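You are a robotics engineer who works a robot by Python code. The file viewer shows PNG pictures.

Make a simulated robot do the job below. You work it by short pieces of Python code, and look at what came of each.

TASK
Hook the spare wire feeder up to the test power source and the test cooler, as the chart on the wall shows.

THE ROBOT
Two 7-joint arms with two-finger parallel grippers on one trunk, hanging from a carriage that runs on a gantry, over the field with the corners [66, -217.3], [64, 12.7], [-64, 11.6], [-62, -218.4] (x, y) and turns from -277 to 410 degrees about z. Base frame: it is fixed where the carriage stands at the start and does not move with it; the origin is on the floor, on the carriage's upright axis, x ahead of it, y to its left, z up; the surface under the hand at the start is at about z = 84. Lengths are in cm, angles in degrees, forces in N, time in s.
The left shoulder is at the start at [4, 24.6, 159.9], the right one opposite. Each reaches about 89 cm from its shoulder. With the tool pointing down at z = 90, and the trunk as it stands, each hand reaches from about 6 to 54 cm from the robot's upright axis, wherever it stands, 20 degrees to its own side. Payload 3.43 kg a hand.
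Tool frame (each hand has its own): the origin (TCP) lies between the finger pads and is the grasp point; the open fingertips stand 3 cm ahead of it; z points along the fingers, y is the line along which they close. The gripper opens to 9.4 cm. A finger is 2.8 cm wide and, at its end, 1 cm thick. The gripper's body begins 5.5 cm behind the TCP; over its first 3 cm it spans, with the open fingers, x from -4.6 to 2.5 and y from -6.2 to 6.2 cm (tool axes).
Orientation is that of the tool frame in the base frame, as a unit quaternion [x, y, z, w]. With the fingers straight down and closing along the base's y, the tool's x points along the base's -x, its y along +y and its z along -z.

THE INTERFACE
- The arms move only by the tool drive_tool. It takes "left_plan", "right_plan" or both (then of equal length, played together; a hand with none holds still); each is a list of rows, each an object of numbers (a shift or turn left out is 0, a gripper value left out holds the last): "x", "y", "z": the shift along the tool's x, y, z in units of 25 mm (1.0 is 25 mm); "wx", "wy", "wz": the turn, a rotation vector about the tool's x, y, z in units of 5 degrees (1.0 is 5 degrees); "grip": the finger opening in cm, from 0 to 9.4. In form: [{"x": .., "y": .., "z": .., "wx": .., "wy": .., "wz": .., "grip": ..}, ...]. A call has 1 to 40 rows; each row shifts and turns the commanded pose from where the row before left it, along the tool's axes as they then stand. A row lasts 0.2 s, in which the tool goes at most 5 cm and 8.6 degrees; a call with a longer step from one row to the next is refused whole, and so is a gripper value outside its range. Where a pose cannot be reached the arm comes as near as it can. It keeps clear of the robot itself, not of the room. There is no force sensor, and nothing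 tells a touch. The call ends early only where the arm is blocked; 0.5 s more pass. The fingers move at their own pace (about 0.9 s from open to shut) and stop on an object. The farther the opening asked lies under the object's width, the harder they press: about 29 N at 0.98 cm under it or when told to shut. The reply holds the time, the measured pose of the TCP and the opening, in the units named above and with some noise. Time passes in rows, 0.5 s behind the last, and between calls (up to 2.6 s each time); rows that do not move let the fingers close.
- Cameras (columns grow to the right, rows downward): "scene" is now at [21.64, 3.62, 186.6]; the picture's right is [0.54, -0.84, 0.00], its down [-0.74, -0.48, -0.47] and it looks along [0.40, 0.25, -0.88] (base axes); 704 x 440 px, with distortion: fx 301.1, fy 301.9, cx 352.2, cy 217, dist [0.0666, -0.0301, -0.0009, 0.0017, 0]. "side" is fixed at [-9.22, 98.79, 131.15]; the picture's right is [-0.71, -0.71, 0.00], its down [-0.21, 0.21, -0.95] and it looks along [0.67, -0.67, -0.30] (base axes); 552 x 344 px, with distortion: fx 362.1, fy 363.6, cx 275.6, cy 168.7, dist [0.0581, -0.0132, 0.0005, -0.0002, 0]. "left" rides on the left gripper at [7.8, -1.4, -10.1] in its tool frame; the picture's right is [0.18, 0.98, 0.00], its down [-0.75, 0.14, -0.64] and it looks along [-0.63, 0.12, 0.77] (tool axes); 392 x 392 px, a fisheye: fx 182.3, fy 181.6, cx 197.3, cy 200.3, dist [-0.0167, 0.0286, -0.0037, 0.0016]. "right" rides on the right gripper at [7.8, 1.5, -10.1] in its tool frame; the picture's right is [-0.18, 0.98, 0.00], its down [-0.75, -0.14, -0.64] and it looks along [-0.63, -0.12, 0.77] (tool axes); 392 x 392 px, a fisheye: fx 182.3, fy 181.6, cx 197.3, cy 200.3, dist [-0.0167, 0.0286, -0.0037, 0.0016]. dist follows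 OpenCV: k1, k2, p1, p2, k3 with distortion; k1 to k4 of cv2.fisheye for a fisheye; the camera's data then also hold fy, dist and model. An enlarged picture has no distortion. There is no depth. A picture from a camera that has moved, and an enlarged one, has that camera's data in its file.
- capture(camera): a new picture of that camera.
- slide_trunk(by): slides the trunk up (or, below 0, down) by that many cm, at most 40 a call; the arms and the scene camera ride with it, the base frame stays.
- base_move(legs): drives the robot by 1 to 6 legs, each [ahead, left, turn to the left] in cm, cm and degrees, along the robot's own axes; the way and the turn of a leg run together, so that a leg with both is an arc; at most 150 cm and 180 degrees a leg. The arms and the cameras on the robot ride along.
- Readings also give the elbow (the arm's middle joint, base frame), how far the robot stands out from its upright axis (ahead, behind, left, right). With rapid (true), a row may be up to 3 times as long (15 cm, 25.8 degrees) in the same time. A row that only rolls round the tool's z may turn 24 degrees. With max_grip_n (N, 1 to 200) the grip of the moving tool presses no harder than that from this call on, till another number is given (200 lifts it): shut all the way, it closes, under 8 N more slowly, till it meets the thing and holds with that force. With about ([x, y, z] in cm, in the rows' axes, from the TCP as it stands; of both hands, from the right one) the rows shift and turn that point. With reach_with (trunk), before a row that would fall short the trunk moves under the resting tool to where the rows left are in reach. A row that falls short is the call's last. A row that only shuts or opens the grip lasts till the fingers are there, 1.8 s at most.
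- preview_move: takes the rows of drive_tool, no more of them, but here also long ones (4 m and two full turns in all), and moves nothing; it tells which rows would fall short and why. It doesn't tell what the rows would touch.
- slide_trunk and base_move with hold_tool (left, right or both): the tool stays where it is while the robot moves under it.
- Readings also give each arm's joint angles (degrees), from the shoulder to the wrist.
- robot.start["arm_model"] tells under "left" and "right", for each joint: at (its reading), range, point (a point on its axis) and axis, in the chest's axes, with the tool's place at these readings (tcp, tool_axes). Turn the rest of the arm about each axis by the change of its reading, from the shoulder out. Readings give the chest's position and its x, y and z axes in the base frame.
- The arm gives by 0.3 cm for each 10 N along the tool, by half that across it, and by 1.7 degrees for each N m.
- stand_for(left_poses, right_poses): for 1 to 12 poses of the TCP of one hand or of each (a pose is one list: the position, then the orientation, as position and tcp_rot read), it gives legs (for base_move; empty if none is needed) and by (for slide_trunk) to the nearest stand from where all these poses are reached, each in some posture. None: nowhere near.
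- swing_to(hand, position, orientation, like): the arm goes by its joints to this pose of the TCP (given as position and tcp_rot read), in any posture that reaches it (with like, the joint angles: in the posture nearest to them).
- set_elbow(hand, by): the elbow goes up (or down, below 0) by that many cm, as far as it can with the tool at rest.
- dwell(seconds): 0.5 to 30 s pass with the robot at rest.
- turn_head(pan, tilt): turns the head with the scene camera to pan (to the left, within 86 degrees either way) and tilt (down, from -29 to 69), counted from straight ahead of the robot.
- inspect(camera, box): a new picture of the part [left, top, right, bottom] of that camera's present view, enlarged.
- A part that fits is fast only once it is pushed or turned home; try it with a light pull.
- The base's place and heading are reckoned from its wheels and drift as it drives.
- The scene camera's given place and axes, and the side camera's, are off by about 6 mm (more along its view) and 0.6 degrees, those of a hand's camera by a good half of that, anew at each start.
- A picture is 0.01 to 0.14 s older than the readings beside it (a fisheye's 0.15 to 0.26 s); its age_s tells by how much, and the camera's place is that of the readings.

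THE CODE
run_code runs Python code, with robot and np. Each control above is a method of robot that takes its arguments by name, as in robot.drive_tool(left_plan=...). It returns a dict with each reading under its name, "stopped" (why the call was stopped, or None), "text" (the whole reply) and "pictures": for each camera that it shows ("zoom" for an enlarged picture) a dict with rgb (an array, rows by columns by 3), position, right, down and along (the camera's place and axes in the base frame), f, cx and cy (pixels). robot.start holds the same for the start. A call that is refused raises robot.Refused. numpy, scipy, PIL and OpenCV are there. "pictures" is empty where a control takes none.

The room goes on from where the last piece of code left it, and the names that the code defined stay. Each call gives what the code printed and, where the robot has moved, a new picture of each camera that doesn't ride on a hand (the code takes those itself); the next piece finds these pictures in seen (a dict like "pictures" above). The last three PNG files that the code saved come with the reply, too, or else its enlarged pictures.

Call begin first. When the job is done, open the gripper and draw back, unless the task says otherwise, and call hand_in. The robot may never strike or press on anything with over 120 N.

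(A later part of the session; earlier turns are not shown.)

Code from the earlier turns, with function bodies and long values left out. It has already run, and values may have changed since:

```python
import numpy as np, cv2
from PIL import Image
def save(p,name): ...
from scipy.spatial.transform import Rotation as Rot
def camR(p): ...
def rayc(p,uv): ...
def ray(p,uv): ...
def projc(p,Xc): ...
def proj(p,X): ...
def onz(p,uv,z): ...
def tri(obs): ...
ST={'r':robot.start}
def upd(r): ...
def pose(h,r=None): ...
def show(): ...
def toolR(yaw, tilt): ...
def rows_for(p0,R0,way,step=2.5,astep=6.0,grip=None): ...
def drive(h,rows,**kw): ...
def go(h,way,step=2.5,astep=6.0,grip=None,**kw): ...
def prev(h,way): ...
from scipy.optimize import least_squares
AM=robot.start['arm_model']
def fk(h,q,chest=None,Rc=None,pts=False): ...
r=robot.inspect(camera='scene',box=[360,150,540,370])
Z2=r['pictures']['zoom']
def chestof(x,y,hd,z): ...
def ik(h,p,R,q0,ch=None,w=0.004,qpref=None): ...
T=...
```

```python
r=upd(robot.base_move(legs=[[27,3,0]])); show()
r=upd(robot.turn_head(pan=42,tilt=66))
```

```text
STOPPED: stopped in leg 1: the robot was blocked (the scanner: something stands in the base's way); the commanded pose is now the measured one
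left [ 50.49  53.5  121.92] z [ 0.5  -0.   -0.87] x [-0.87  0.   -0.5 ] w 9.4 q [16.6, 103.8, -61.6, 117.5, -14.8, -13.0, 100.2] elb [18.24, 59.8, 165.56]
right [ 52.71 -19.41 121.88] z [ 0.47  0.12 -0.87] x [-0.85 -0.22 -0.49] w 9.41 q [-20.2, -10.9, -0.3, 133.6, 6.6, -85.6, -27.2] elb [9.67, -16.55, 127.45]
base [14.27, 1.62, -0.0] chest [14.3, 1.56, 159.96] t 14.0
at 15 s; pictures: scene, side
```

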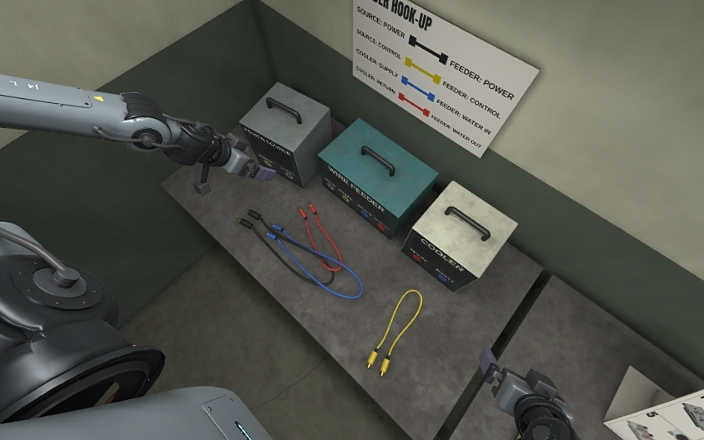

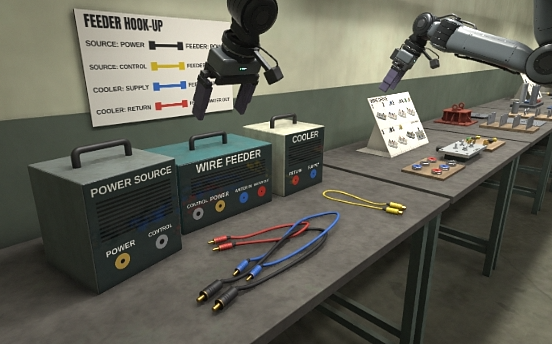

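```python
print(r['text'])
for stand in [(14,0,0,142),(14,-6,5,140),(14,10,10,142),(14,-20,10,142)]:
    ch=chestof(*stand); print(stand)
    for k,(p,yaw) in T.items():
        s=''
        for h in('left','right'):
            q,e,m=ik(h,np.array(p),toolR(yaw,25),[20,35,-30,80,0,-50,0],ch)
            s+=f' | {h} {np.round(q).astype(int)} e{e:.1f} m{m:.0f}'
        print(k,s)
```

```text
time: 15.1
left_position: [50.49, 53.5, 121.92]
left_tcp_rot: [0.001, 0.966, -0.001, 0.257]
left_width: 9.4
left_joint angles: [16.6, 103.8, -61.6, 117.5, -14.8, -13.0, 100.2]
left_elbow: [18.24, 59.8, 165.56]
right_position: [52.71, -19.41, 121.88]
right_tcp_rot: [-0.121, 0.96, 0.032, 0.249]
right_width: 9.41
right_joint angles: [-20.2, -10.9, -0.3, 133.6, 6.6, -85.6, -27.2]
right_elbow: [9.67, -16.55, 127.45]
trunk travel left (down, up): [-75.2, 2.9]
robot x, y, heading: [14.27, 1.62, -0.0]
stands out: [42.5, 11.4, 64.8, 31.3]
chest position: [14.3, 1.56, 159.96]
chest axes: [[1.0, -0.0015, 0.0], [0.0015, 1.0, 0.0], [0.0, 0.0, 1.0]]
head pan, tilt: [42.0, 66.0]
(14, 0, 0, 142)
sP  | left [ 19  49  15  35 -52 -29  28] e0.0 m32 | right [ 39 -23 -85  57 -10 -45  88] e40.4 m0
sC  | left [  6  39  22  63 -54 -42  41] e0.0 m30 | right [ 40 -23 -83  54 -12 -48  87] e32.0 m0
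fC  | left [ 13  27  15  71 -53 -53  35] e0.0 m31 | right [ 43 -23 -78  48 -15 -53  94] e22.8 m0
fP  | left [ 10   6  25  83 -34 -68   9] e0.0 m29 | right [ 43 -23 -75  45 -16 -56  92] e16.7 m0
fI  | left [  6   3  12  90 -19 -70   7] e0.0 m26 | right [ 43 -23 -71  42 -16 -59  87] e9.7 m0
fO  | left [  5   3  -1  92  -9 -71  10] e0.0 m26 | right [ 43 -23 -67  38 -16 -61  83] e4.5 m0
cR  | left [ 11   4 -31  86  13 -72  19] e0.0 m27 | right [ 24 -12 -49  63  25 -70  26] e0.0 m11
cS  | left [ 19  -3 -44  76  21 -72  23] e0.0 m20 | right [ 17  -1 -41  79  20 -72  22] e0.0 m22
B1  | left [ -6   8  37  88  21 -69  25] e0.0 m31 | right [ 28 -23 -84  55 -16 -35  30] e27.1 m0
B2  | left [-11   3  42  95  17 -68  23] e0.0 m26 | right [ 23 -23 -85  57 -13 -38  26] e25.5 m0
BL1  | left [-13  10  14  97  39 -73  30] e0.0 m33 | right [ 30 -23 -82  52 -21 -37  31] e17.8 m0
R2  | left [  4  13   5  81  30 -71  31] e0.0 m36 | right [ 40 -23 -79  43 -23 -32  45] e17.9 m0
Y  | left [ 47   8 -90  79 -84 -17 -20] e0.0 m0 | right [ 47   8 -90  79 -84 -17 -20] e0.0 m0
(14, -6, 5, 140)
sP  | left [ 46  40  50  12  -8 -53 -48] e0.1 m10 | right [ 44 -23 -84  55 -13 -43  95] e43.4 m0
sC  | left [ 23  41  16  46 -53 -42  29] e0.0 m31 | right [ 44 -23 -82  52 -14 -46  94] e34.8 m0
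fC  | left [ 24  29  11  59 -54 -51  30] e0.0 m30 | right [ 47 -23 -76  46 -17 -52  99] e25.2 m0
fP  | left [ 18   9  26  75 -39 -69   7] e0.0 m32 | right [ 46 -23 -73  44 -18 -56  96] e18.9 m0
fI  | left [ 12   1  17  85 -24 -73   2] e0.0 m24 | right [ 45 -23 -69  42 -17 -60  91] e11.8 m0
fO  | left [  9   1   6  89 -15 -73   4] e0.0 m24 | right [ 45 -23 -65  39 -17 -63  87] e6.4 m0
cR  | left [ 11   2 -25  89   6 -74  14] e0.0 m25 | right [ 28 -15 -50  59  27 -72  30] e0.0 m8
cS  | left [ 18  -1 -40  81  16 -74  20] e0.0 m22 | right [ 21  -1 -46  78  24 -77  27] e0.0 m22
B1  | left [  3  14  36  79  17 -69  23] e0.0 m37 | right [ 34 -23 -84  55 -18 -33  39] e30.4 m0
B2  | left [ -3   9  42  87  15 -70  20] e0.0 m32 | right [ 29 -23 -85  57 -15 -36  35] e29.0 m0
BL1  | left [ -6  12  17  92  33 -75  27] e0.0 m35 | right [ 35 -23 -82  52 -22 -35  38] e20.8 m0
R2  | left [ 11  14   7  75  23 -71  29] e0.0 m37 | right [ 44 -23 -79  43 -23 -31  51] e20.3 m0
Y  | left [ 53  13 -95  87 -84 -12 -21] e0.0 m0 | right [ 49   4 -89  78 -84 -15 -13] e0.0 m0
(14, 10, 10, 142)
sP  | left [ 18  31  15  60 -51 -48  31] e0.0 m33 | right [ 44 -23 -79  48 -15 -49  95] e27.6 m0
sC  | left [ 13  10  25  77 -35 -66  12] e0.0 m33 | right [ 44 -23 -76  45 -16 -53  91] e19.4 m0
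fC  | left [ 16   5   8  76 -26 -67   8] e0.0 m28 | right [ 46 -23 -66  36 -16 -59  91] e10.6 m0
fP  | left [ 13   2  -2  81 -16 -69   8] e0.0 m25 | right [ 46 -23 -62  33 -14 -61  86] e4.8 m0
fI  | left [ 13   1 -17  82  -4 -69  11] e0.0 m24 | right [ 35 -23 -47  38  23 -64  39] e0.0 m0
fO  | left [ 15  -1 -28  80   4 -70  14] e0.0 m22 | right [ 27 -12 -47  60  29 -71  30] e0.0 m11
cR  | left [ 23 -12 -48  65  19 -68  21] e0.0 m11 | right [ 12   7 -36  88  22 -75  24] e0.0 m30
cS  | left [ 32 -23 -56  45  10 -64  40] e0.0 m0 | right [  2   9 -18  97  12 -74  18] e0.0 m32
B1  | left [ -7  13   3  93  38 -74  32] e0.0 m36 | right [ 35 -23 -79  47 -23 -36  39] e14.8 m0
B2  | left [-15  11   6 100  39 -73  30] e0.0 m34 | right [ 31 -23 -80  51 -20 -40  37] e13.5 m0
BL1  | left [ -3  23 -27  95  54 -83  45] e0.0 m30 | right [ 36 -23 -73  43 -28 -39  35] e5.8 m0
R2  | left [ 13  10 -24  75  41 -75  37] e0.0 m33 | right [ 43 -23 -63  30 -26 -36  36] e6.0 m0
Y  | left [ 26 -23 -46  36 -84 -70 -60] e2.9 m0 | right [ 37  34 -79  98 -84 -21 -21] e0.0 m0
(14, -20, 10, 142)
sP  | left [ 50  40  53  10   0 -47 -61] e11.5 m8 | right [ 48 -23 -84  51 -13 -38 101] e54.1 m0
sC  | left [ 51  35  49  10   0 -48 -56] e5.4 m8 | right [ 48 -23 -83  49 -14 -40  99] e45.4 m0
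fC  | left [ 54  26  42  10  -1 -50 -56] e1.2 m8 | right [ 49 -23 -77  44 -16 -46 105] e35.1 m0
fP  | left [ 39  26  11  33 -41 -47   4] e0.0 m31 | right [ 48 -23 -75  42 -17 -49 102] e28.7 m0
fI  | left [ 27  19  11  57 -43 -56  17] e0.0 m41 | right [ 47 -23 -72  40 -17 -53  98] e21.3 m0
fO  | left [ 20  10  13  69 -36 -64  11] e0.0 m33 | right [ 47 -23 -69  38 -16 -56  95] e15.6 m0
cR  | left [ 12   2  -6  83 -13 -69   9] e0.0 m25 | right [ 46 -23 -62  32 -13 -62  84] e2.9 m0
cS  | left [ 13   1 -22  83   0 -70  13] e0.0 m24 | right [ 30 -17 -48  51  28 -68  33] e0.0 m6
B1  | left [ 28  34  27  30   0 -49  32] e0.0 m28 | right [ 39 -23 -86  52 -16 -27  45] e41.7 m0
B2  | left [ 16  29  38  48   0 -56  27] e0.0 m46 | right [ 35 -23 -86  54 -14 -30  43] e40.5 m0
BL1  | left [ 13  19  27  63  13 -63  28] e0.0 m42 | right [ 39 -23 -84  50 -18 -29  44] e31.9 m0
R2  | left [ 31  21  12  40   6 -55  31] e0.0 m38 | right [ 47 -23 -82  42 -19 -27  56] e30.6 m0
Y  | left [ 52  27 -93  88 -84 -14 -38] e0.0 m0 | right [ 31 -23 -39  34 -84 -67 -46] e0.1 m0
at 15 s; pictures: none, as the robot has not moved
```

```python
r=upd(robot.slide_trunk(by=-16)); show()
r=upd(robot.set_elbow(hand='left',by=-22)); show()
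r=upd(robot.turn_head(pan=30,tilt=66))
L=robot.capture(camera='left')['pictures']['left']; R=robot.capture(camera='right')['pictures']['right']
Image.fromarray(np.hstack([L['rgb'],R['rgb']])).resize((1568,784),Image.LANCZOS).save('c.png')
```

```text
left [ 50.49  53.5  105.83] z [ 0.5  -0.   -0.87] x [-0.87  0.   -0.5 ] w 9.4 q [16.7, 103.9, -61.6, 117.5, -14.8, -13.0, 100.2] elb [18.32, 59.85, 149.47]
right [ 52.83 -19.36 105.97] z [ 0.47  0.12 -0.87] x [-0.85 -0.22 -0.49] w 9.41 q [-20.1, -11.1, 0.0, 133.5, 6.0, -85.6, -27.0] elb [9.53, -16.59, 111.6]
base [14.27, 1.62, -0.0] chest [14.34, 1.42, 143.85] t 17.7
left [ 50.46  53.5  105.78] z [ 0.5  -0.   -0.87] x [-0.87  0.   -0.5 ] w 9.4 q [141.4, 127.0, -143.7, 114.4, -61.2, -25.9, 76.7] elb [8.33, 54.48, 127.59]
right [ 52.79 -19.32 105.96] z [ 0.47  0.12 -0.87] x [-0.85 -0.22 -0.49] w 9.41 q [-20.2, -10.7, -0.4, 133.7, 6.7, -85.7, -27.1] elb [9.73, -16.76, 111.7]
base [14.27, 1.62, -0.0] chest [14.19, 1.58, 143.92] t 21.6
at 23 s; pictures: scene, side, c.png
```

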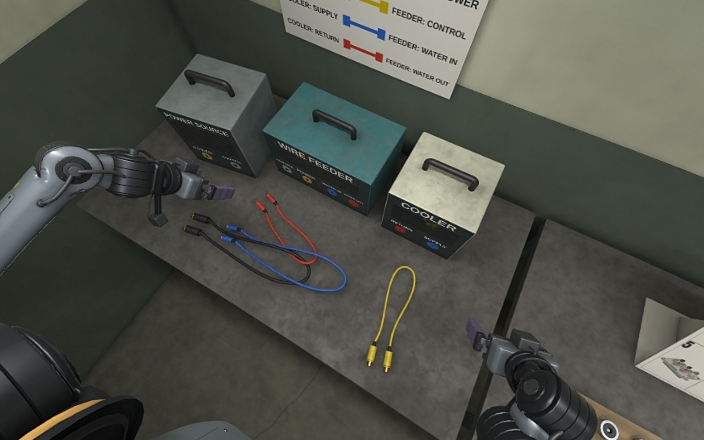

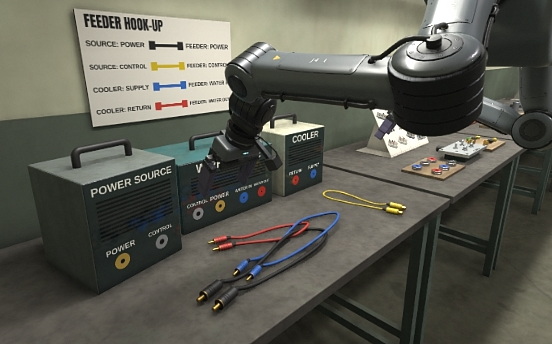

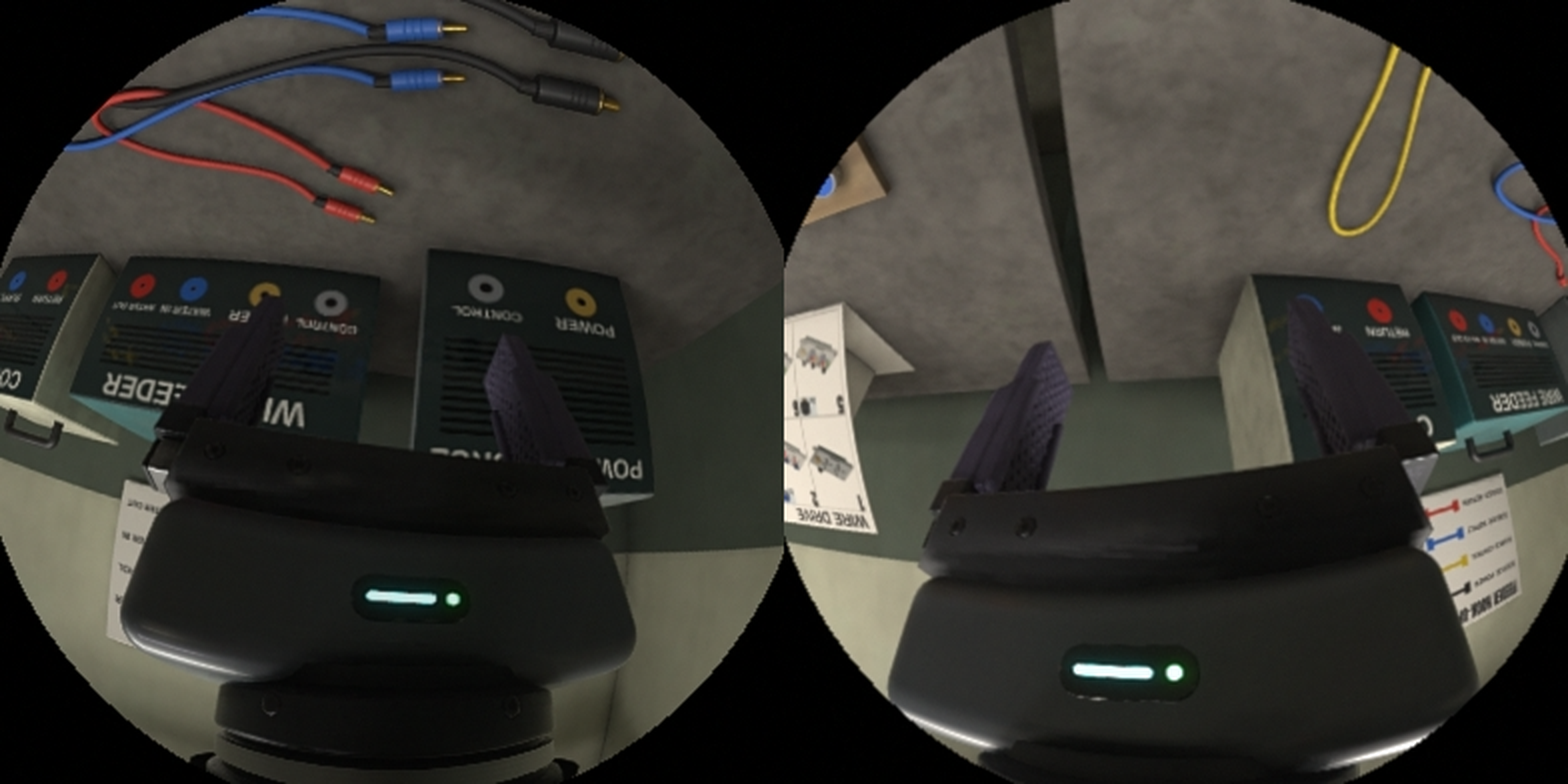

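```python
r=upd(robot.set_elbow(hand='left',by=18)); show()
go('left',[((44,50,116),toolR(0,25))]); show()
def quat(R): return [float(x) for x in Rot.from_matrix(R).as_quat()]
pt=np.array([44,45,112.])
q,e,m=ik('left',pt,toolR(0,25),[-20,30,10,110,-20,-60,10]); print(q,e,m)
q0=np.array(ST['r']['left_joint angles'])
for s in np.linspace(0,1,6): print(fk('left',q0+(q-q0)*s)[0])
```

```text
left [ 50.49  53.37 105.87] z [ 0.5  -0.   -0.87] x [-0.87 -0.   -0.5 ] w 9.4 q [69.6, 102.4, -104.3, 117.1, -26.8, -14.7, 94.1] elb [14.0, 59.88, 144.75]
right [ 52.78 -19.39 105.99] z [ 0.47  0.12 -0.87] x [-0.85 -0.22 -0.49] w 9.41 q [-20.2, -10.8, -0.4, 133.7, 6.5, -85.7, -27.0] elb [9.37, -16.47, 111.57]
base [14.26, 1.62, -0.0] chest [14.18, 1.54, 143.94] t 25.3
left [ 44.09  50.13 116.14] z [ 0.42 -0.   -0.91] x [-0.91  0.   -0.42] w 9.4 q [71.6, 116.9, -86.8, 135.8, -50.8, -11.2, 105.6] elb [6.47, 57.75, 147.85]
right [ 52.8  -19.34 105.95] z [ 0.47  0.12 -0.87] x [-0.85 -0.22 -0.49] w 9.41 q [-20.2, -10.9, -0.3, 133.6, 6.5, -85.6, -27.1] elb [9.37, -16.47, 111.57]
base [14.27, 1.62, -0.0] chest [14.2, 1.57, 143.94] t 26.7
[-42.49  51.9   45.73 138.13 -82.79 -28.54 103.67] 0.010816529110352635 1.2082984275074864
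[ 44.04  50.12 116.12]
[ 48.81  45.14 116.96]
[ 51.68  37.85 116.11]
[ 52.26  33.5  115.27]
[ 50.55  35.81 113.95]
[ 44.    45.   111.99]
at 27 s; pictures: scene, side
```

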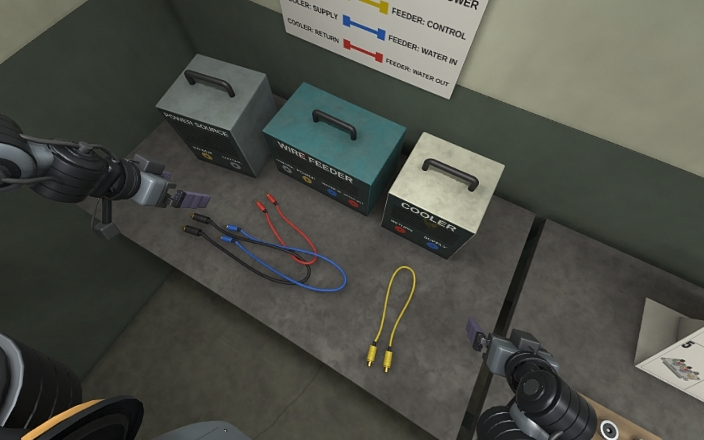

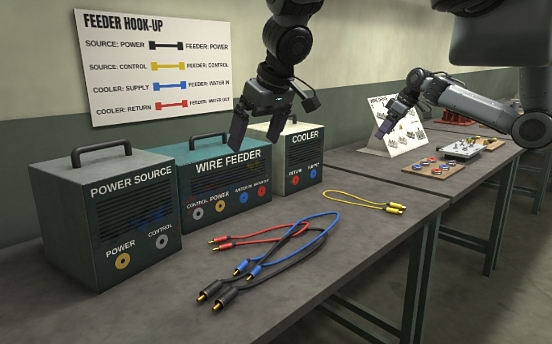

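```python
pt=np.array([52,36,106.])
q,e,m=ik('left',pt,toolR(0,25),[-20,20,0,115,-20,-70,10],w=0.02); print(q,e,m)
q0=np.array(ST['r']['left_joint angles'])
P=np.array([fk('left',q0+(q-q0)*s)[0] for s in np.linspace(0,1,9)]); print(P)
if P[:,0].max()<60 and P[:,2].min()>103:
    r=upd(robot.swing_to(hand='left',position=list(pt),orientation=quat(toolR(0,25)),like=[float(x) for x in q])); show()
```

```text
[ -7.53 -21.84  30.31 131.5   -7.92 -92.95 -28.69] 0.2514155189912077 1.1618392918121572
[[ 44.04  50.12 116.12]
 [ 55.29  41.85 119.26]
 [ 62.74  30.04 123.45]
 [ 66.44  20.2  129.49]
 [ 68.42  16.55 135.58]
 [ 69.94  19.95 137.77]
 [ 69.66  27.55 132.67]
 [ 64.42  34.39 120.52]
 [ 52.07  35.89 105.99]]
at 27 s; pictures: none, as the robot has not moved
```

```python
pt=np.array([53,45,103.])
q,e,m=ik('left',pt,toolR(0,25),[-22,20,20,120,-40,-65,25],w=0.02); print(q,e,m)
q0=np.array(ST['r']['left_joint angles'])
P=np.array([fk('left',q0+(q-q0)*s)[0] for s in np.linspace(0,1,11)]); print(P)
ok=all((x[0]<60 and x[2]>101) or x[2]>116 for x in P)
if ok:
    r=upd(robot.swing_to(hand='left',position=list(pt),orientation=quat(toolR(0,25)),like=[float(x) for x in q])); show()
```

```text
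[-14.04  35.11  24.36 114.48 -81.81 -47.74  79.97] 0.2018350239912896 2.1898405733310824
[[ 44.04  50.12 116.12]
 [ 48.15  49.31 116.92]
 [ 52.24  47.02 117.24]
 [ 55.84  43.85 117.16]
 [ 58.69  40.53 116.83]
 [ 60.73  37.8  116.26]
 [ 61.92  36.27 115.31]
 [ 62.14  36.3  113.69]
 [ 61.09  37.98 111.11]
 [ 58.25  41.06 107.43]
 [ 52.99  45.02 102.88]]
at 27 s; pictures: none, as the robot has not moved
```

```python
def family(h,p,R,ch=None,q3s=range(-90,61,15),seed=[0,20,0,100,0,-60,0]):
    rg=np.array(AM[h]['range']); out=[]
    if ch is None: ch=(np.array(ST['r']['chest position']),np.array(ST['r']['chest axes']).T)
    for q3 in q3s:
        def f(x):
            q=np.r_[x[:2],q3,x[2:]]; pp,RR=fk(h,q,*ch); return np.r_[pp-p,Rot.from_matrix(RR@R.T).as_rotvec()*30]
        idx=[0,1,3,4,5,6]
        s=least_squares(f,np.array(seed,float)[idx],bounds=(rg[idx,0],rg[idx,1]),max_nfev=50)
        q=np.r_[s.x[:2],q3,s.x[2:]]
        if np.linalg.norm(s.fun)<0.1: out.append((np.min(np.minimum(q-rg[:,0],rg[:,1]-q)),q))
    return out
for m,q in family('left',pt,toolR(0,25)): print(round(m),np.round(q),fk('left',q,pts=True)[2][3])
print()
for m,q in family('left',np.array([55,35,98]),toolR(0,25)): print(round(m),np.round(q),fk('left',q,pts=True)[2][3])
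```

```text
25 [ 55.  89. -90. 119. -34. -26. 107.] [ 21.51  59.98 141.73]
25 [ 41.  89. -75. 119. -35. -26. 107.] [ 21.4   59.98 141.58]
25 [ 26.  88. -60. 119. -35. -26. 106.] [ 21.27  59.98 141.4 ]
25 [ 11.  88. -45. 119. -35. -26. 106.] [ 21.11  59.97 141.16]
25 [ -3.  88. -30. 119. -36. -26. 106.] [ 20.84  59.96 140.78]
25 [-17.  86. -15. 119. -38. -27. 105.] [ 20.23  59.91 139.88]
26 [-26.  78.   0. 118. -45. -29. 100.] [ 17.97  59.28 136.05]
14 [  2.  -9.  30. 118.  54. -96. -85.] [ 21.9   22.62 110.3 ]
4 [  6. -19.  45. 120.  12. -93. -60.] [ 23.74  17.08 111.62]

27 [ 51.  72. -90. 117. -35. -39. 114.] [ 28.92  57.35 135.44]
27 [ 39.  71. -75. 117. -38. -40. 111.] [ 27.45  57.31 133.75]
28 [ 26.  70. -60. 116. -40. -42. 108.] [ 25.91  57.07 131.89]
28 [ 14.  67. -45. 116. -44. -43. 105.] [ 24.13  56.49 129.64]
28 [  3.  62. -30. 116. -48. -46. 100.] [ 21.93  55.25 126.64]
29 [ -6.  52. -15. 115. -54. -49.  92.] [ 19.16  52.53 122.43]
22 [-11.  37.   0. 114. -62. -56.  81.] [ 16.32  46.81 116.95]
16 [-11.  18.  15. 114. -68. -65.  64.] [ 15.04  37.32 111.95]
18 [ -8.  -5.  30. 115. -59. -76.  31.] [ 15.95  24.61 110.03]
at 27 s; pictures: none, as the robot has not moved
```

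```python
print(prev('left',[((56,38,98),toolR(0,25))]))
go('left',[((50,42,106),toolR(0,25)),((58,37,98),toolR(0,25))]); upd(robot.dwell(seconds=1)); show()
def cap(c): return robot.capture(camera=c)['pictures'][c]
SZ={'left':(392,392),'right':(392,392),'scene':(704,440),'side':(552,344)}
def zoom_at(c,p,X,half=32):
    u,v=proj(p,X)[0]; W,H=SZ[c]; hw=half*W/H
    u=np.clip(u,hw,W-hw); v=np.clip(v,half,H-half)
    return robot.inspect(camera=c,box=[int(round(u-hw)),int(round(v-half)),int(round(u+hw)),int(round(v+half))])['pictures']['zoom']
SOCK={'sP':[62.09,73.48,89.3],'sC':[64.3,63.48,89.2],'fC':[71.2,48.65,89.1],'fP':[71.3,41.06,89.1],'fI':[71.1,32.27,89.2],'fO':[71.16,24.73,89.2],'cR':[70.34,8.74,89.2],'cS':[70.54,-1.23,89.2]}
SOCK={k:np.array(v) for k,v in SOCK.items()}
L=cap('left'); zs=[zoom_at('left',L,SOCK[k]) for k in('fC','fP','fI')]
for z in zs: print({a:b for a,b in z.items() if a!='rgb'},z['rgb'].shape)
Image.fromarray(np.hstack([L['rgb']]+[z['rgb'] for z in zs])).save('a.png')
def mount(h,p):
    t,R=pose(h); return R.T@(p['position']-t),R.T@camR(p)
print(*mount('left',L))
```

```text
every row is in reach
  miss left [0.11 0.11 0.28] 0.07
left [57.9  36.84 97.71] z [ 0.42  0.   -0.91] x [-0.91  0.   -0.42] w 9.4 q [60.8, 70.1, -99.1, 110.9, -33.6, -34.0, 113.9] elb [30.76, 57.04, 136.84]
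right [ 52.77 -19.43 105.96] z [ 0.47  0.12 -0.87] x [-0.85 -0.22 -0.49] w 9.41 q [-20.3, -11.2, -0.1, 133.3, 6.5, -85.1, -27.4] elb [9.47, -16.37, 112.09]
base [14.27, 1.62, -0.0] chest [14.23, 1.47, 144.28] t 30.3
{'position': array([ 46.52,  35.5 , 103.69]), 'right': array([-0.17,  0.98, -0.08]), 'down': array([0.41, 0.14, 0.9 ]), 'along': array([ 0.9 ,  0.12, -0.43]), 'f': 963.6, 'cx': -142.3, 'cy': 233.6, 'age_s': 0.182} (392, 392, 3)
{'position': array([ 46.52,  35.5 , 103.69]), 'right': array([-0.17,  0.98, -0.08]), 'down': array([0.41, 0.14, 0.9 ]), 'along': array([ 0.9 ,  0.12, -0.43]), 'f': 1067.4, 'cx': 98.5, 'cy': 278.8, 'age_s': 0.182} (392, 392, 3)
{'position': array([ 46.52,  35.5 , 103.69]), 'right': array([-0.17,  0.98, -0.08]), 'down': array([0.41, 0.14, 0.9 ]), 'along': array([ 0.9 ,  0.12, -0.43]), 'f': 1013.7, 'cx': 432.6, 'cy': 326.6, 'age_s': 0.182} (392, 392, 3)
[  7.8   -1.34 -10.22] [[ 0.18 -0.75 -0.63]
 [ 0.98  0.14  0.12]
 [-0.   -0.64  0.77]]
at 30 s; pictures: scene, side, a.png
```

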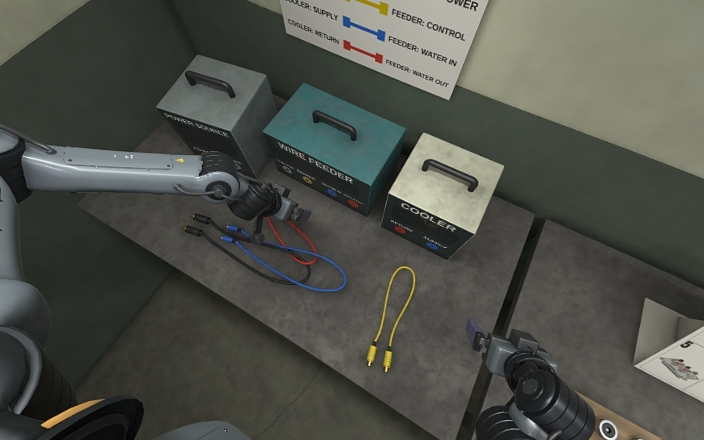

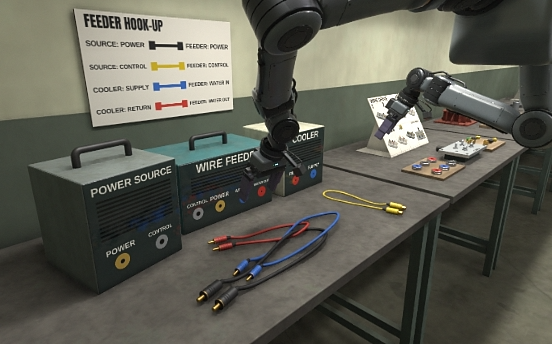

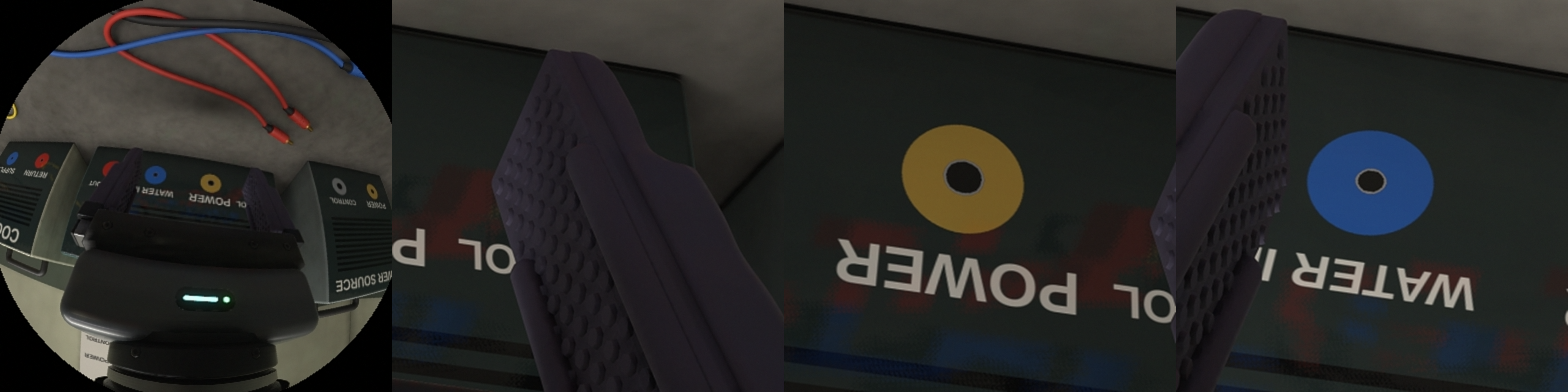

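```python
from scipy import ndimage as ndi
COL={'sP':'y','fP':'y','sC':'g','fC':'g','fI':'b','cS':'b','fO':'r','cR':'r'}
PYAW={'s':12.5,'f':0.,'c':0.}
def axis_of(k): a=np.radians(PYAW[k[0]]); return np.array([np.cos(a),np.sin(a),0])
def chan(rgb,c):
    a=rgb.astype(float); R,G,B=a[...,0],a[...,1],a[...,2]
    return {'y':(R+G)/2-B,'b':B-R,'r':R-G,'g':np.minimum(np.minimum(R,G),B)}[c]
def conic_fit(P):
    m=P.mean(0);s=P.std(); Q=(P-m)/s; x,y=Q.T
    v=np.linalg.svd(np.c_[x*x,x*y,y*y,x,y,np.ones_like(x)])[2][-1]
    C=np.array([[v[0],v[1]/2,v[3]/2],[v[1]/2,v[2],v[4]/2],[v[3]/2,v[4]/2,v[5]]])
    Tm=np.array([[1/s,0,-m[0]/s],[0,1/s,-m[1]/s],[0,0,1]]); C=Tm.T@C@Tm
    H=np.c_[P,np.ones(len(P))]; g=2*(H@C)[:,:2]
    return C,np.einsum('ij,jk,ik->i',H,C,H)/np.linalg.norm(g,axis=1)
def find_ring(z,k,X=None):
    X=SOCK[k] if X is None else X
    im=chan(z['rgb'],COL[k]); ims=ndi.gaussian_filter(im,1.0)
    c0=proj(z,X)[0]; n=axis_of(k); t=np.cross([0,0,1],n)
    th=np.linspace(0,2*np.pi,90,endpoint=False)
    circ=proj(z,X+1.6*(np.outer(np.cos(th),t)+np.outer(np.sin(th),[0,0,1]))); area=cv2.contourArea(circ.astype(np.float32))
    best=None
    for thr in (18,28,40,55,70,90):
        m=(ims>thr).astype(np.uint8); m=cv2.morphologyEx(m,cv2.MORPH_OPEN,np.ones((5,5),np.uint8))
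        for c in cv2.findContours(m,cv2.RETR_EXTERNAL,cv2.CHAIN_APPROX_NONE)[0]:
            A=cv2.contourArea(c)
            if not(0.65*area<A<1.5*area): continue
            P=c[:,0,:].astype(float)
            if np.linalg.norm(P.mean(0)-c0)>1.3*np.sqrt(area): continue
            C,res=conic_fit(P); e=np.sqrt(np.mean(res**2))
            if best is None or e<best[0]: best=(e,P)
    if best is None or best[0]>1.0: return None
    (cx,cy),(a,b),ang=cv2.fitEllipse(best[1].astype(np.float32)); A=Rot.from_euler('z',ang,degrees=True).as_matrix()[:2,:2]
    P=np.c_[a/2*np.cos(th),b/2*np.sin(th)]@A.T+[cx,cy]; N=np.c_[b*np.cos(th),a*np.sin(th)]@A.T; N/=np.linalg.norm(N,axis=1)[:,None]
    s=np.linspace(-5,5,41); E=[]
    for p,nn in zip(P,N):
        q=p+np.outer(s,nn); v=ndi.map_coordinates(ims,[q[:,1],q[:,0]],order=1,mode='nearest')
        g=np.maximum(-np.diff(v),0)**2; E.append(p+nn*np.sum(g*(s[1:]+s[:-1])/2)/max(g.sum(),1e-9))
    E=np.array(E); C,res=conic_fit(E); E=E[np.abs(res)<max(0.4,2*res.std())]; C,res=conic_fit(E)
    K=np.array([[z['f'],0,z['cx']],[0,z['f'],z['cy']],[0,0,1]]); l=np.linalg.inv(K).T@(camR(z).T@n)
    c=np.linalg.solve(C,l); c=c[:2]/c[2]
    return dict(k=k,uv=c,E=E,rms=res.std(),z={a:b for a,b in z.items() if a!='rgb'})
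OBS=[]
def observe(c,keys,store=OBS,half=30,tag=None):
    p=cap(c); out=[]; W,H=SZ[c]
    for k in keys:
        Xc=(SOCK[k]-p['position'])@camR(p)
        if Xc[2]<=0 or np.degrees(np.arctan2(np.hypot(Xc[0],Xc[1]),Xc[2]))>(48 if c in('left','right') else 50): continue
        hf=int(max(half if c in('left','right') else H/12,p['f']*2.8/np.linalg.norm(Xc)))
        z=zoom_at(c,p,SOCK[k],hf); o=find_ring(z,k)
        if o is None: continue
        o['cam']=c; o['tag']=tag; o['t']=ST['r']['time']; o['chest']=ST['r']['chest position']
        if c in('left','right'): o['tcp']=pose(c); o['q']=ST['r'][c+'_joint angles']
        out.append(o)
    if store is not None: store.extend(out)
    return out
o=observe('left',SOCK)
for x in o: print(x['k'],x['uv'],round(x['rms'],2),proj(x['z'],SOCK[x['k']]))
views=[((60,33,94),0,25),((62,28,93),0,40),((58,22,100),15,25),((60,8,95),0,25),((62,2,94),10,35),((56,6,102),-15,20),((60,20,95),-20,30)]
for p,yw,tl in views:
    go('left',[(p,toolR(yw,tl))]); upd(robot.dwell(seconds=1.5)); o=observe('left',SOCK)
    print(p,[(x['k'],round(x['rms'],2)) for x in o],mount('left',o[0]['z'])[0] if o else '')
show()
Image.fromarray(cap('left')['rgb']).save('a.png')
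```

```text
sC [149.24 183.97] 0.03 [[159.32 201.38]]
fP [178.66 175.56] 0.05 [[188.47 201.44]]
fI [192.51 179.23] 0.06 [[206.8  204.69]]
(60, 33, 94) [('fI', np.float64(0.08))] [ 7.84 -1.56 -9.99]
(62, 28, 93) [('fC', np.float64(0.04)), ('fI', np.float64(0.11)), ('fO', np.float64(0.09)), ('cR', np.float64(0.05))] [  7.76  -1.62 -10.04]
(58, 22, 100) [('sC', np.float64(0.02)), ('fI', np.float64(0.05)), ('fO', np.float64(0.05)), ('cR', np.float64(0.05))] [  7.82  -1.36 -10.02]
  miss left [0.05 0.13 0.24] 0.4
(60, 8, 95) [('fP', np.float64(0.03)), ('fI', np.float64(0.06)), ('cR', np.float64(0.09))] [  7.74  -1.39 -10.23]
(62, 2, 94) [('fP', np.float64(0.03)), ('fI', np.float64(0.06)), ('fO', np.float64(0.07)), ('cR', np.float64(0.09))] [  7.97  -1.6  -10.18]
  miss left [-0.08 -0.2   0.13] 0.41
(56, 6, 102) [('fI', np.float64(0.05)), ('fO', np.float64(0.04)), ('cR', np.float64(0.06)), ('cS', np.float64(0.05))] [  7.73  -1.65 -10.13]
  miss left [ 0.28  0.14 -0.16] 0.28
(60, 20, 95) [('fI', np.float64(0.06))] [ 7.65 -1.4  -9.98]
left [59.72 19.86 95.19] z [ 0.47 -0.17 -0.86] x [-0.81  0.29 -0.5 ] w 9.4 q [52.2, 51.4, -93.0, 107.7, -27.7, -41.5, 97.6] elb [37.09, 50.65, 129.32]
right [ 52.77 -19.44 105.96] z [ 0.47  0.12 -0.87] x [-0.85 -0.22 -0.49] w 9.41 q [-20.2, -10.8, -0.4, 133.7, 6.5, -85.7, -27.0] elb [9.84, -16.74, 111.52]
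base [14.27, 1.62, -0.0] chest [14.25, 1.54, 143.89] t 50.4
at 50 s; pictures: scene, side, a.png
```

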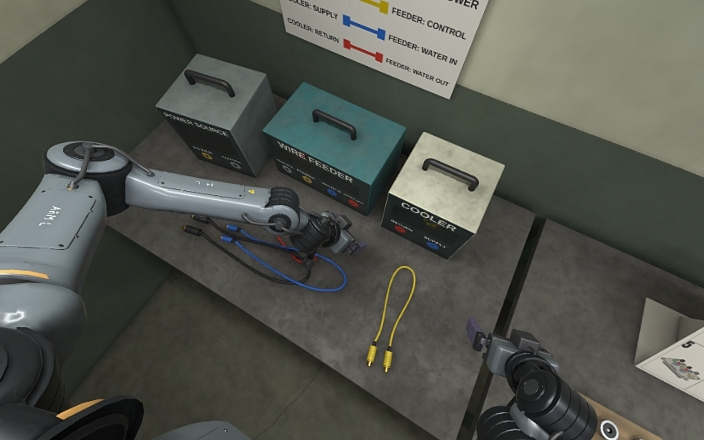

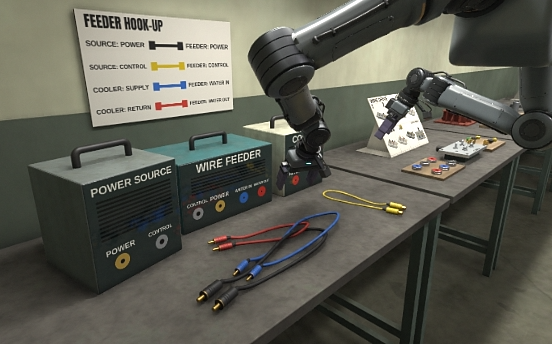

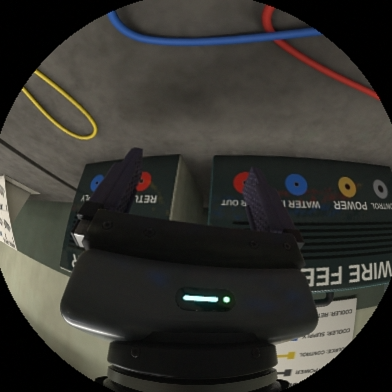

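```python
views=[((58,14,100),0,45),((60,40,97),0,45),((61,46,93),0,25),((54,58,97),20,40),((53,66,94),12,25),((50,68,102),35,40),((52,54,102),40,20),((55,48,96),-10,40)]
for p,yw,tl in views:
    go('left',[(p,toolR(yw,tl))]); upd(robot.dwell(seconds=1.5)); o=observe('left',SOCK)
    print(p,[(x['k'],float(round(x['rms'],2))) for x in o],mount('left',o[0]['z'])[0] if o else '')
show()
def bundle(obs,mode,keys=None):
    keys=keys or sorted({o['k'] for o in obs})
    m0=np.mean([o['tcp'][1].T@(o['z']['position']-o['tcp'][0]) for o in obs],0); Rm=Rot.from_matrix([o['tcp'][1].T@camR(o['z']) for o in obs]).mean().as_matrix()
    def f(x):
        dR=Rot.from_rotvec(x[3:6]).as_matrix(); res=[]
        for o in obs:
            if mode=='cam': C=o['z']['position']; R=camR(o['z'])
            else: C=o['tcp'][0]+o['tcp'][1]@m0; R=o['tcp'][1]@Rm
            C=C+R@x[:3]; R=R@dR; X=x[6+3*keys.index(o['k']):][:3]
            d=rayc(o['z'],o['uv']); v=R.T@(X-C); res.append(v-d*(d@v))
        return np.array(res).ravel()
    s=least_squares(f,np.r_[np.zeros(6),np.concatenate([SOCK[k] for k in keys])])
    return s,keys
for mode in('cam','tcp'):
    s,keys=bundle([o for o in OBS if o['cam']=='left'],mode)
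    print(mode,'rms',np.sqrt(np.mean(s.fun**2)*1.5).round(4),s.x[:3],np.degrees(s.x[3:6]))
    for i,k in enumerate(keys): print(' ',k,s.x[6+3*i:9+3*i])
```

```text
(58, 14, 100) [('fP', 0.04), ('fI', 0.06), ('fO', 0.06), ('cR', 0.07), ('cS', 0.04)] [ 7.79 -1.43 -9.96]
(60, 40, 97) [('fC', 0.06), ('fP', 0.07), ('fI', 0.08), ('fO', 0.05)] [ 7.56 -1.54 -9.96]
(61, 46, 93) [('sC', 0.06), ('fC', 0.08), ('fI', 0.05), ('fO', 0.04)] [  7.69  -1.51 -10.04]
(54, 58, 97) [('sC', 0.08), ('fC', 0.05), ('fP', 0.06)] [  7.64  -1.6  -10.18]
(53, 66, 94) [('sP', 0.08), ('fC', 0.05)] [  7.68  -1.52 -10.02]
(50, 68, 102) [('sP', 0.06), ('sC', 0.05)] [  7.71  -1.63 -10.25]
(52, 54, 102) [('sP', 0.05), ('sC', 0.06), ('fC', 0.05)] [  7.72  -1.48 -10.28]
  miss left [-0.15  0.25 -0.11] 0.25
(55, 48, 96) [('sC', 0.06), ('fC', 0.07), ('fP', 0.07), ('fO', 0.04)] [  7.78  -1.66 -10.1 ]
left [55.07 47.87 96.04] z [ 0.63 -0.12 -0.77] x [-0.75  0.13 -0.64] w 9.4 q [57.8, 83.4, -114.5, 104.0, 6.7, -13.8, 82.9] elb [23.29, 59.28, 139.51]
right [ 52.77 -19.44 105.96] z [ 0.47  0.12 -0.87] x [-0.85 -0.22 -0.49] w 9.41 q [-20.4, -11.1, -0.2, 133.3, 6.6, -85.1, -27.5] elb [9.55, -16.25, 111.95]
base [14.27, 1.62, -0.0] chest [14.3, 1.6, 144.15] t 75.8
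cam rms 0.0456 [ 0.33  0.19 -0.74] [ 0.02 -0.17 -0.17]
  cR [70.4   8.47 88.78]
  cS [70.66 -1.53 88.72]
  fC [70.67 48.27 88.82]
  fI [70.76 31.81 88.85]
  fO [70.79 24.3  88.83]
  fP [70.64 40.77 88.88]
  sC [63.38 62.83 88.96]
  sP [61.6  72.66 88.95]
tcp rms 0.062 [ 0.28  0.4  -0.75] [ 0.03 -0.2  -0.28]
  cR [70.33  8.39 89.11]
  cS [69.89 -1.22 89.48]
  fC [70.72 48.29 89.  ]
  fI [70.83 31.73 89.03]
  fO [70.83 24.21 89.09]
  fP [70.82 40.74 88.96]
  sC [63.66 63.01 88.96]
  sP [61.77 72.79 88.99]
at 76 s; pictures: scene, side, 169_zoom.png, 170_zoom.png, 171_zoom.png
```

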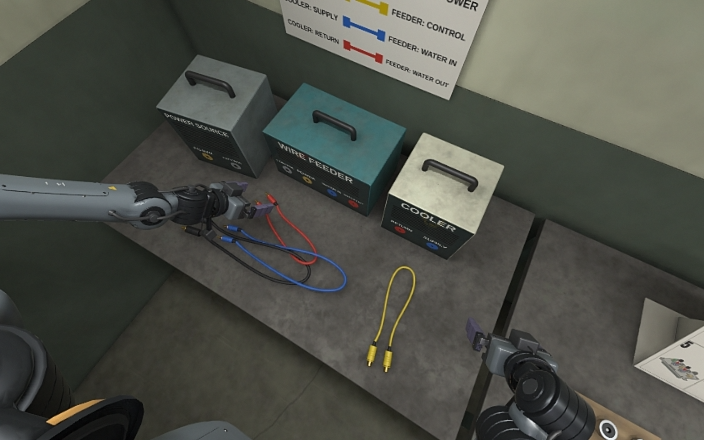

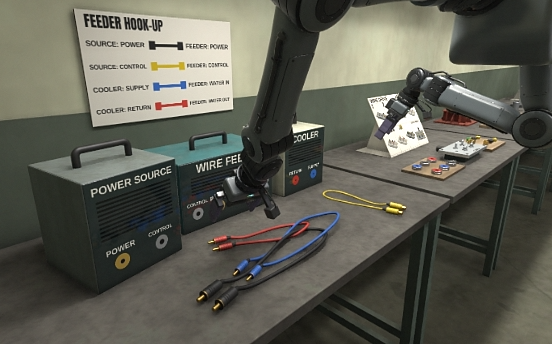

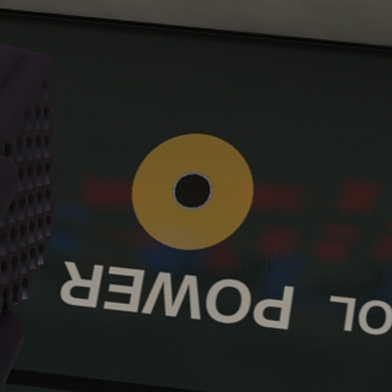

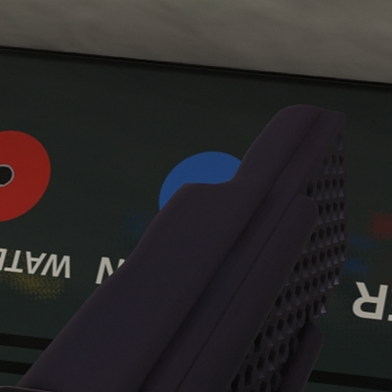

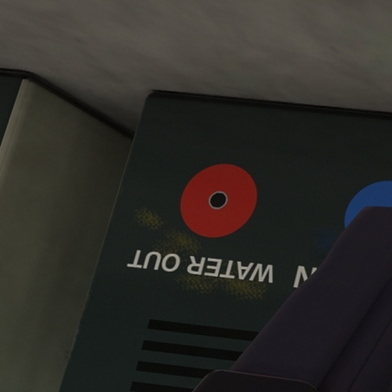

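```python
PYAW.update(s=10.3,f=0.3,c=1.5)
def raysc(z,E): d=np.c_[(E[:,0]-z['cx'])/z['f'],(E[:,1]-z['cy'])/z['f'],np.ones(len(E))]; return d
def ring_res(z,E,C,R,X,n,rad):
    d=raysc(z,E)@R.T; s=((X-C)@n)/(d@n); P=C+d*s[:,None]
    return (np.linalg.norm(P-X,axis=1)-rad)*z['f']/np.linalg.norm(X-C)
def bundle2(obs,sig=0.07,sigr=0.05,fixS=False):
    keys=list(SOCK); ts=sorted({o['t'] for o in obs}); nk=len(keys)
    def f(x):
        dR=Rot.from_rotvec(x[3:6]).as_matrix(); res=[]; V=x[10+3*nk:].reshape(-1,6)
        for o in obs:
            R=camR(o['z']); v=V[ts.index(o['t'])]; C=o['z']['position']+R@x[:3]+v[:3]; R=Rot.from_rotvec(np.radians(v[3:])).as_matrix()@R@dR
            X=x[10+3*keys.index(o['k']):][:3]; a=np.radians(x[7+'sfc'.index(o['k'][0])])
            res.append(ring_res(o['z'],o['E'][::6],C,R,X,np.array([np.cos(a),np.sin(a),0]),x[6])/0.15)
        res.append((V/[sig,sig,sig,sigr,sigr,sigr]).ravel())
        if fixS: res.append((x[6:10+3*nk]-x0[6:10+3*nk])/0.002)
        return np.concatenate(res)
    x0=np.r_[np.zeros(6),RING,PYAW['s'],PYAW['f'],PYAW['c'],np.concatenate([SOCK[k] for k in keys]),np.zeros(6*len(ts))]
    s=least_squares(f,x0,x_scale='jac',max_nfev=25); x=s.x; V=x[10+3*nk:].reshape(-1,6)
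    print('mount',x[:3],np.degrees(x[3:6]),'ring',round(x[6],4),'yaws',x[7:10],'rms',np.sqrt(np.mean(s.fun**2)).round(3),'view sd',V.std(0))
    return x,V
RING=1.6
x,V=bundle2([o for o in OBS if o['cam']=='left'])
for i,k in enumerate(SOCK): print(k,x[10+3*i:13+3*i])
print(V)
```

```text
mount [ 0.17  0.32 -0.74] [-0.02 -0.16 -0.22] ring 1.7106 yaws [10.15  0.52  0.91] rms 0.765 view sd [0.05 0.07 0.04 0.05 0.04 0.05]
sP [61.9  72.7  88.95]
sC [63.62 62.81 89.01]
fC [70.71 48.16 89.  ]
fP [70.77 40.66 89.  ]
fI [70.83 31.67 89.  ]
fO [70.89 24.16 88.99]
cR [70.47  8.3  88.97]
cS [70.62 -1.72 88.98]
[[ 0.12 -0.14 -0.04  0.05  0.01  0.  ]
 [ 0.03  0.07  0.01  0.01  0.04  0.03]
 [ 0.01  0.08  0.05 -0.    0.03 -0.04]
 [-0.01 -0.01 -0.01 -0.01  0.05 -0.06]
 [-0.02 -0.01 -0.02 -0.04 -0.06 -0.02]
 [ 0.01  0.06  0.05 -0.03 -0.01 -0.03]
 [-0.04 -0.05  0.04  0.06 -0.08 -0.02]
 [-0.01  0.01 -0.08 -0.01  0.04 -0.  ]
 [-0.05 -0.04  0.06  0.05 -0.03 -0.09]
 [-0.03  0.07 -0.    0.03  0.06  0.03]
 [ 0.03 -0.07  0.01 -0.01 -0.02 -0.01]
 [ 0.02  0.05 -0.02  0.04  0.04  0.01]
 [-0.11 -0.02  0.05 -0.04 -0.07  0.07]
 [-0.01  0.04  0.02 -0.12 -0.06  0.1 ]
 [ 0.05 -0.11 -0.1   0.   -0.01  0.05]
 [ 0.02  0.07 -0.01  0.05 -0.02 -0.  ]]
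at 76 s; pictures: none, as the robot has not moved
```

```python
RING=float(x[6]); PYAW.update(s=float(x[7]),f=float(x[8]),c=float(x[9]))
for i,k in enumerate(SOCK): SOCK[k]=x[10+3*i:13+3*i].copy()
SOCK0={k:v.copy() for k,v in SOCK.items()}
CAL={'left':x[:6].copy(),'right':np.zeros(6),'scene':np.zeros(6),'side':np.zeros(6)}
def fix(p,c):
    q=dict(p); R=camR(p); q['position']=p['position']+R@CAL[c][:3]; R=R@Rot.from_rotvec(CAL[c][3:]).as_matrix()
    q['right'],q['down'],q['along']=R.T; return q
go('left',[((50,55,104),toolR(10,25))])
views=[((58,-12,98),20,40),((61,-4,94),0,40),((58,4,100),25,25),((58,10,96),10,45),((56,-4,103),-10,25),((60,-10,95),45,30),((52,0,99),30,50)]
for p,yw,tl in views:
    go('right',[(p,toolR(yw,tl))]); upd(robot.dwell(seconds=1.5)); o=observe('right',SOCK)
    print(p,[(x['k'],float(round(x['rms'],2))) for x in o],mount('right',o[0]['z'])[0] if o else '')
show()
xr,V=bundle2([o for o in OBS if o['cam']=='right'],fixS=True); CAL['right']=xr[:6].copy(); print(V)
Image.fromarray(cap('right')['rgb']).save('a.png')
```

```text
miss right [ 5.24  7.43 -7.94] 12.39
(58, -12, 98) [('fO', 0.03), ('cR', 0.04)] [  7.7    1.44 -10.02]
(61, -4, 94) [('cR', 0.08), ('cS', 0.08)] [  7.88   1.51 -10.09]
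(58, 4, 100) [('fC', 0.02), ('fP', 0.03), ('cR', 0.07)] [  7.68   1.38 -10.04]
(58, 10, 96) [('fP', 0.06), ('fI', 0.06), ('cR', 0.08), ('cS', 0.05)] [  7.88   1.48 -10.02]
(56, -4, 103) [('cR', 0.05), ('cS', 0.05)] [ 7.65  1.63 -9.97]
(60, -10, 95) [('sP', 0.09), ('sC', 0.03), ('cR', 0.05), ('cS', 0.06)] [  7.67   1.36 -10.23]
(52, 0, 99) [('sC', 0.02), ('fC', 0.02), ('fP', 0.04), ('fI', 0.05), ('cR', 0.05), ('cS', 0.06)] [  7.71   1.59 -10.03]
left [ 50.07  54.92 103.95] z [ 0.42  0.08 -0.91] x [-0.89 -0.16 -0.42] w 9.4 q [70.6, 99.1, -105.2, 114.4, -32.5, -19.0, 105.6] elb [15.78, 60.24, 143.8]
right [51.83 -0.07 98.84] z [ 0.66  0.38 -0.64] x [-0.55 -0.33 -0.77] w 9.41 q [-24.4, 2.7, -28.2, 116.7, 4.8, -43.9, -12.5] elb [7.13, -23.08, 111.99]
base [14.27, 1.62, -0.0] chest [14.29, 1.48, 144.03] t 102.7
mount [ 0.09 -0.09  0.47] [0.19 0.23 0.19] ring 1.712 yaws [10.15  0.52  0.91] rms 1.023 view sd [0.1  0.08 0.09 0.04 0.04 0.05]
[[-0.1  -0.03 -0.02  0.01  0.01  0.08]
 [ 0.15 -0.07 -0.04 -0.03  0.01  0.03]
 [-0.1   0.08  0.02 -0.05  0.02 -0.04]
 [ 0.08  0.05  0.12  0.05 -0.05  0.03]
 [-0.04 -0.17  0.08  0.06 -0.02 -0.08]
 [-0.16  0.05 -0.17 -0.04 -0.09 -0.04]
 [ 0.01 -0.07  0.06 -0.02  0.05  0.03]]
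at 103 s; pictures: scene, side, a.png
```

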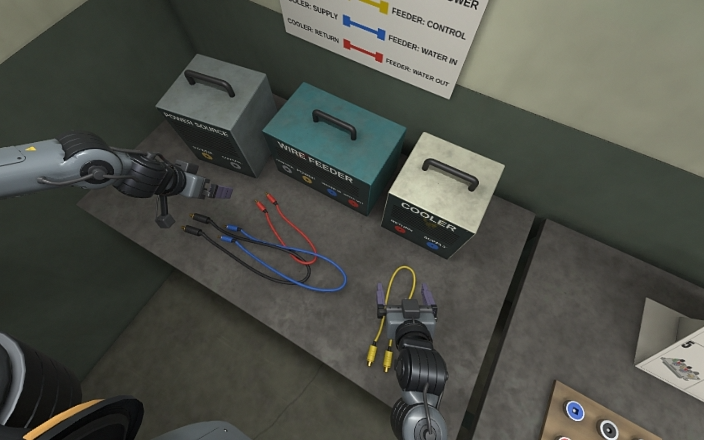

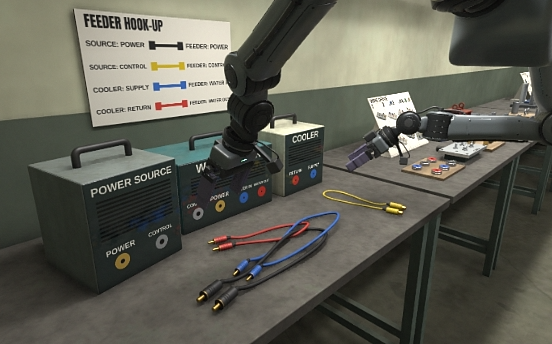

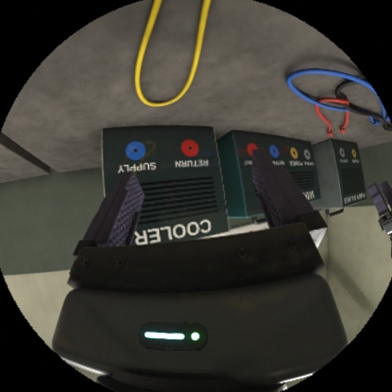

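```python
def go(h,way,step=2.5,astep=6.0,grip=None,tol=0.5,**kw):
    p,R=pose(h); r=drive(h,rows_for(p,R,way,step,astep,grip),**kw)
    p,R=pose(h); pt,Rt=way[-1]
    e=np.array(pt)-p; ea=0 if Rt is None else np.degrees(Rot.from_matrix(R.T@Rt).magnitude())
    if np.linalg.norm(e)>tol or ea>1.5:
        print('  miss',h,e,round(ea,2)); print([l for l in r['text'].split('\n') if not l.startswith(('left_','right_','time','chest','head','trunk travel','robot x','stands'))])
        if np.linalg.norm(e)>1.5 or ea>4: raise RuntimeError('move fell short')
    return r
def calfix(c):
    obs=observe(c,SOCK,store=None)
    def f(x):
        res=[]
        for o in obs:
            R=camR(o['z']); C=o['z']['position']+R@x[:3]; R=R@Rot.from_rotvec(x[3:]).as_matrix()
            res.append(ring_res(o['z'],o['E'][::6],C,R,SOCK[o['k']],axis_of(o['k']),RING)/0.3)
        return np.concatenate(res+[x[:3]/0.6,np.degrees(x[3:])/0.5])
    s=least_squares(f,np.zeros(6),x_scale='jac'); print(c,[o['k'] for o in obs],s.x[:3],np.degrees(s.x[3:]),np.sqrt(np.mean(s.fun**2))); return s.x
CAL['side']=calfix('side'); CAL['scene']=calfix('scene')
W=[((42,-2,97),toolR(0,0))]; print(prev('right',W)); go('right',W); upd(robot.dwell(seconds=1)); show()
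Rp=cap('right'); z=zoom_at('right',Rp,[38,-2,85],50); ZY=fix(z,'right')
Image.fromarray(np.hstack([Rp['rgb'],z['rgb']])).resize((1568,784),Image.LANCZOS).save('a.png')
```

```text
side ['sP', 'sC', 'fC', 'fP', 'fI', 'fO', 'cR', 'cS'] [ 0.78 -0.2   0.21] [-0.16 -0.04 -0.07] 1.0884739771662153
scene ['sP', 'sC', 'fC', 'fP', 'fI', 'fO', 'cR', 'cS'] [ 0.23 -0.4   0.  ] [-0.42  0.07 -0.27] 1.0473891950104168
every row is in reach
left [ 50.07  54.92 103.95] z [ 0.42  0.08 -0.91] x [-0.89 -0.16 -0.42] w 9.4 q [70.7, 99.1, -105.2, 114.4, -32.5, -19.0, 105.7] elb [15.8, 60.19, 144.17]
right [42.15 -1.89 97.12] z [ 0. -0. -1.] x [-1. -0.  0.] w 9.41 q [15.3, 17.8, -74.7, 112.0, 66.0, -111.3, 9.6] elb [28.11, -30.36, 111.93]
base [14.27, 1.62, -0.0] chest [14.29, 1.48, 144.02] t 106.2
at 106 s; pictures: scene, side, a.png
```

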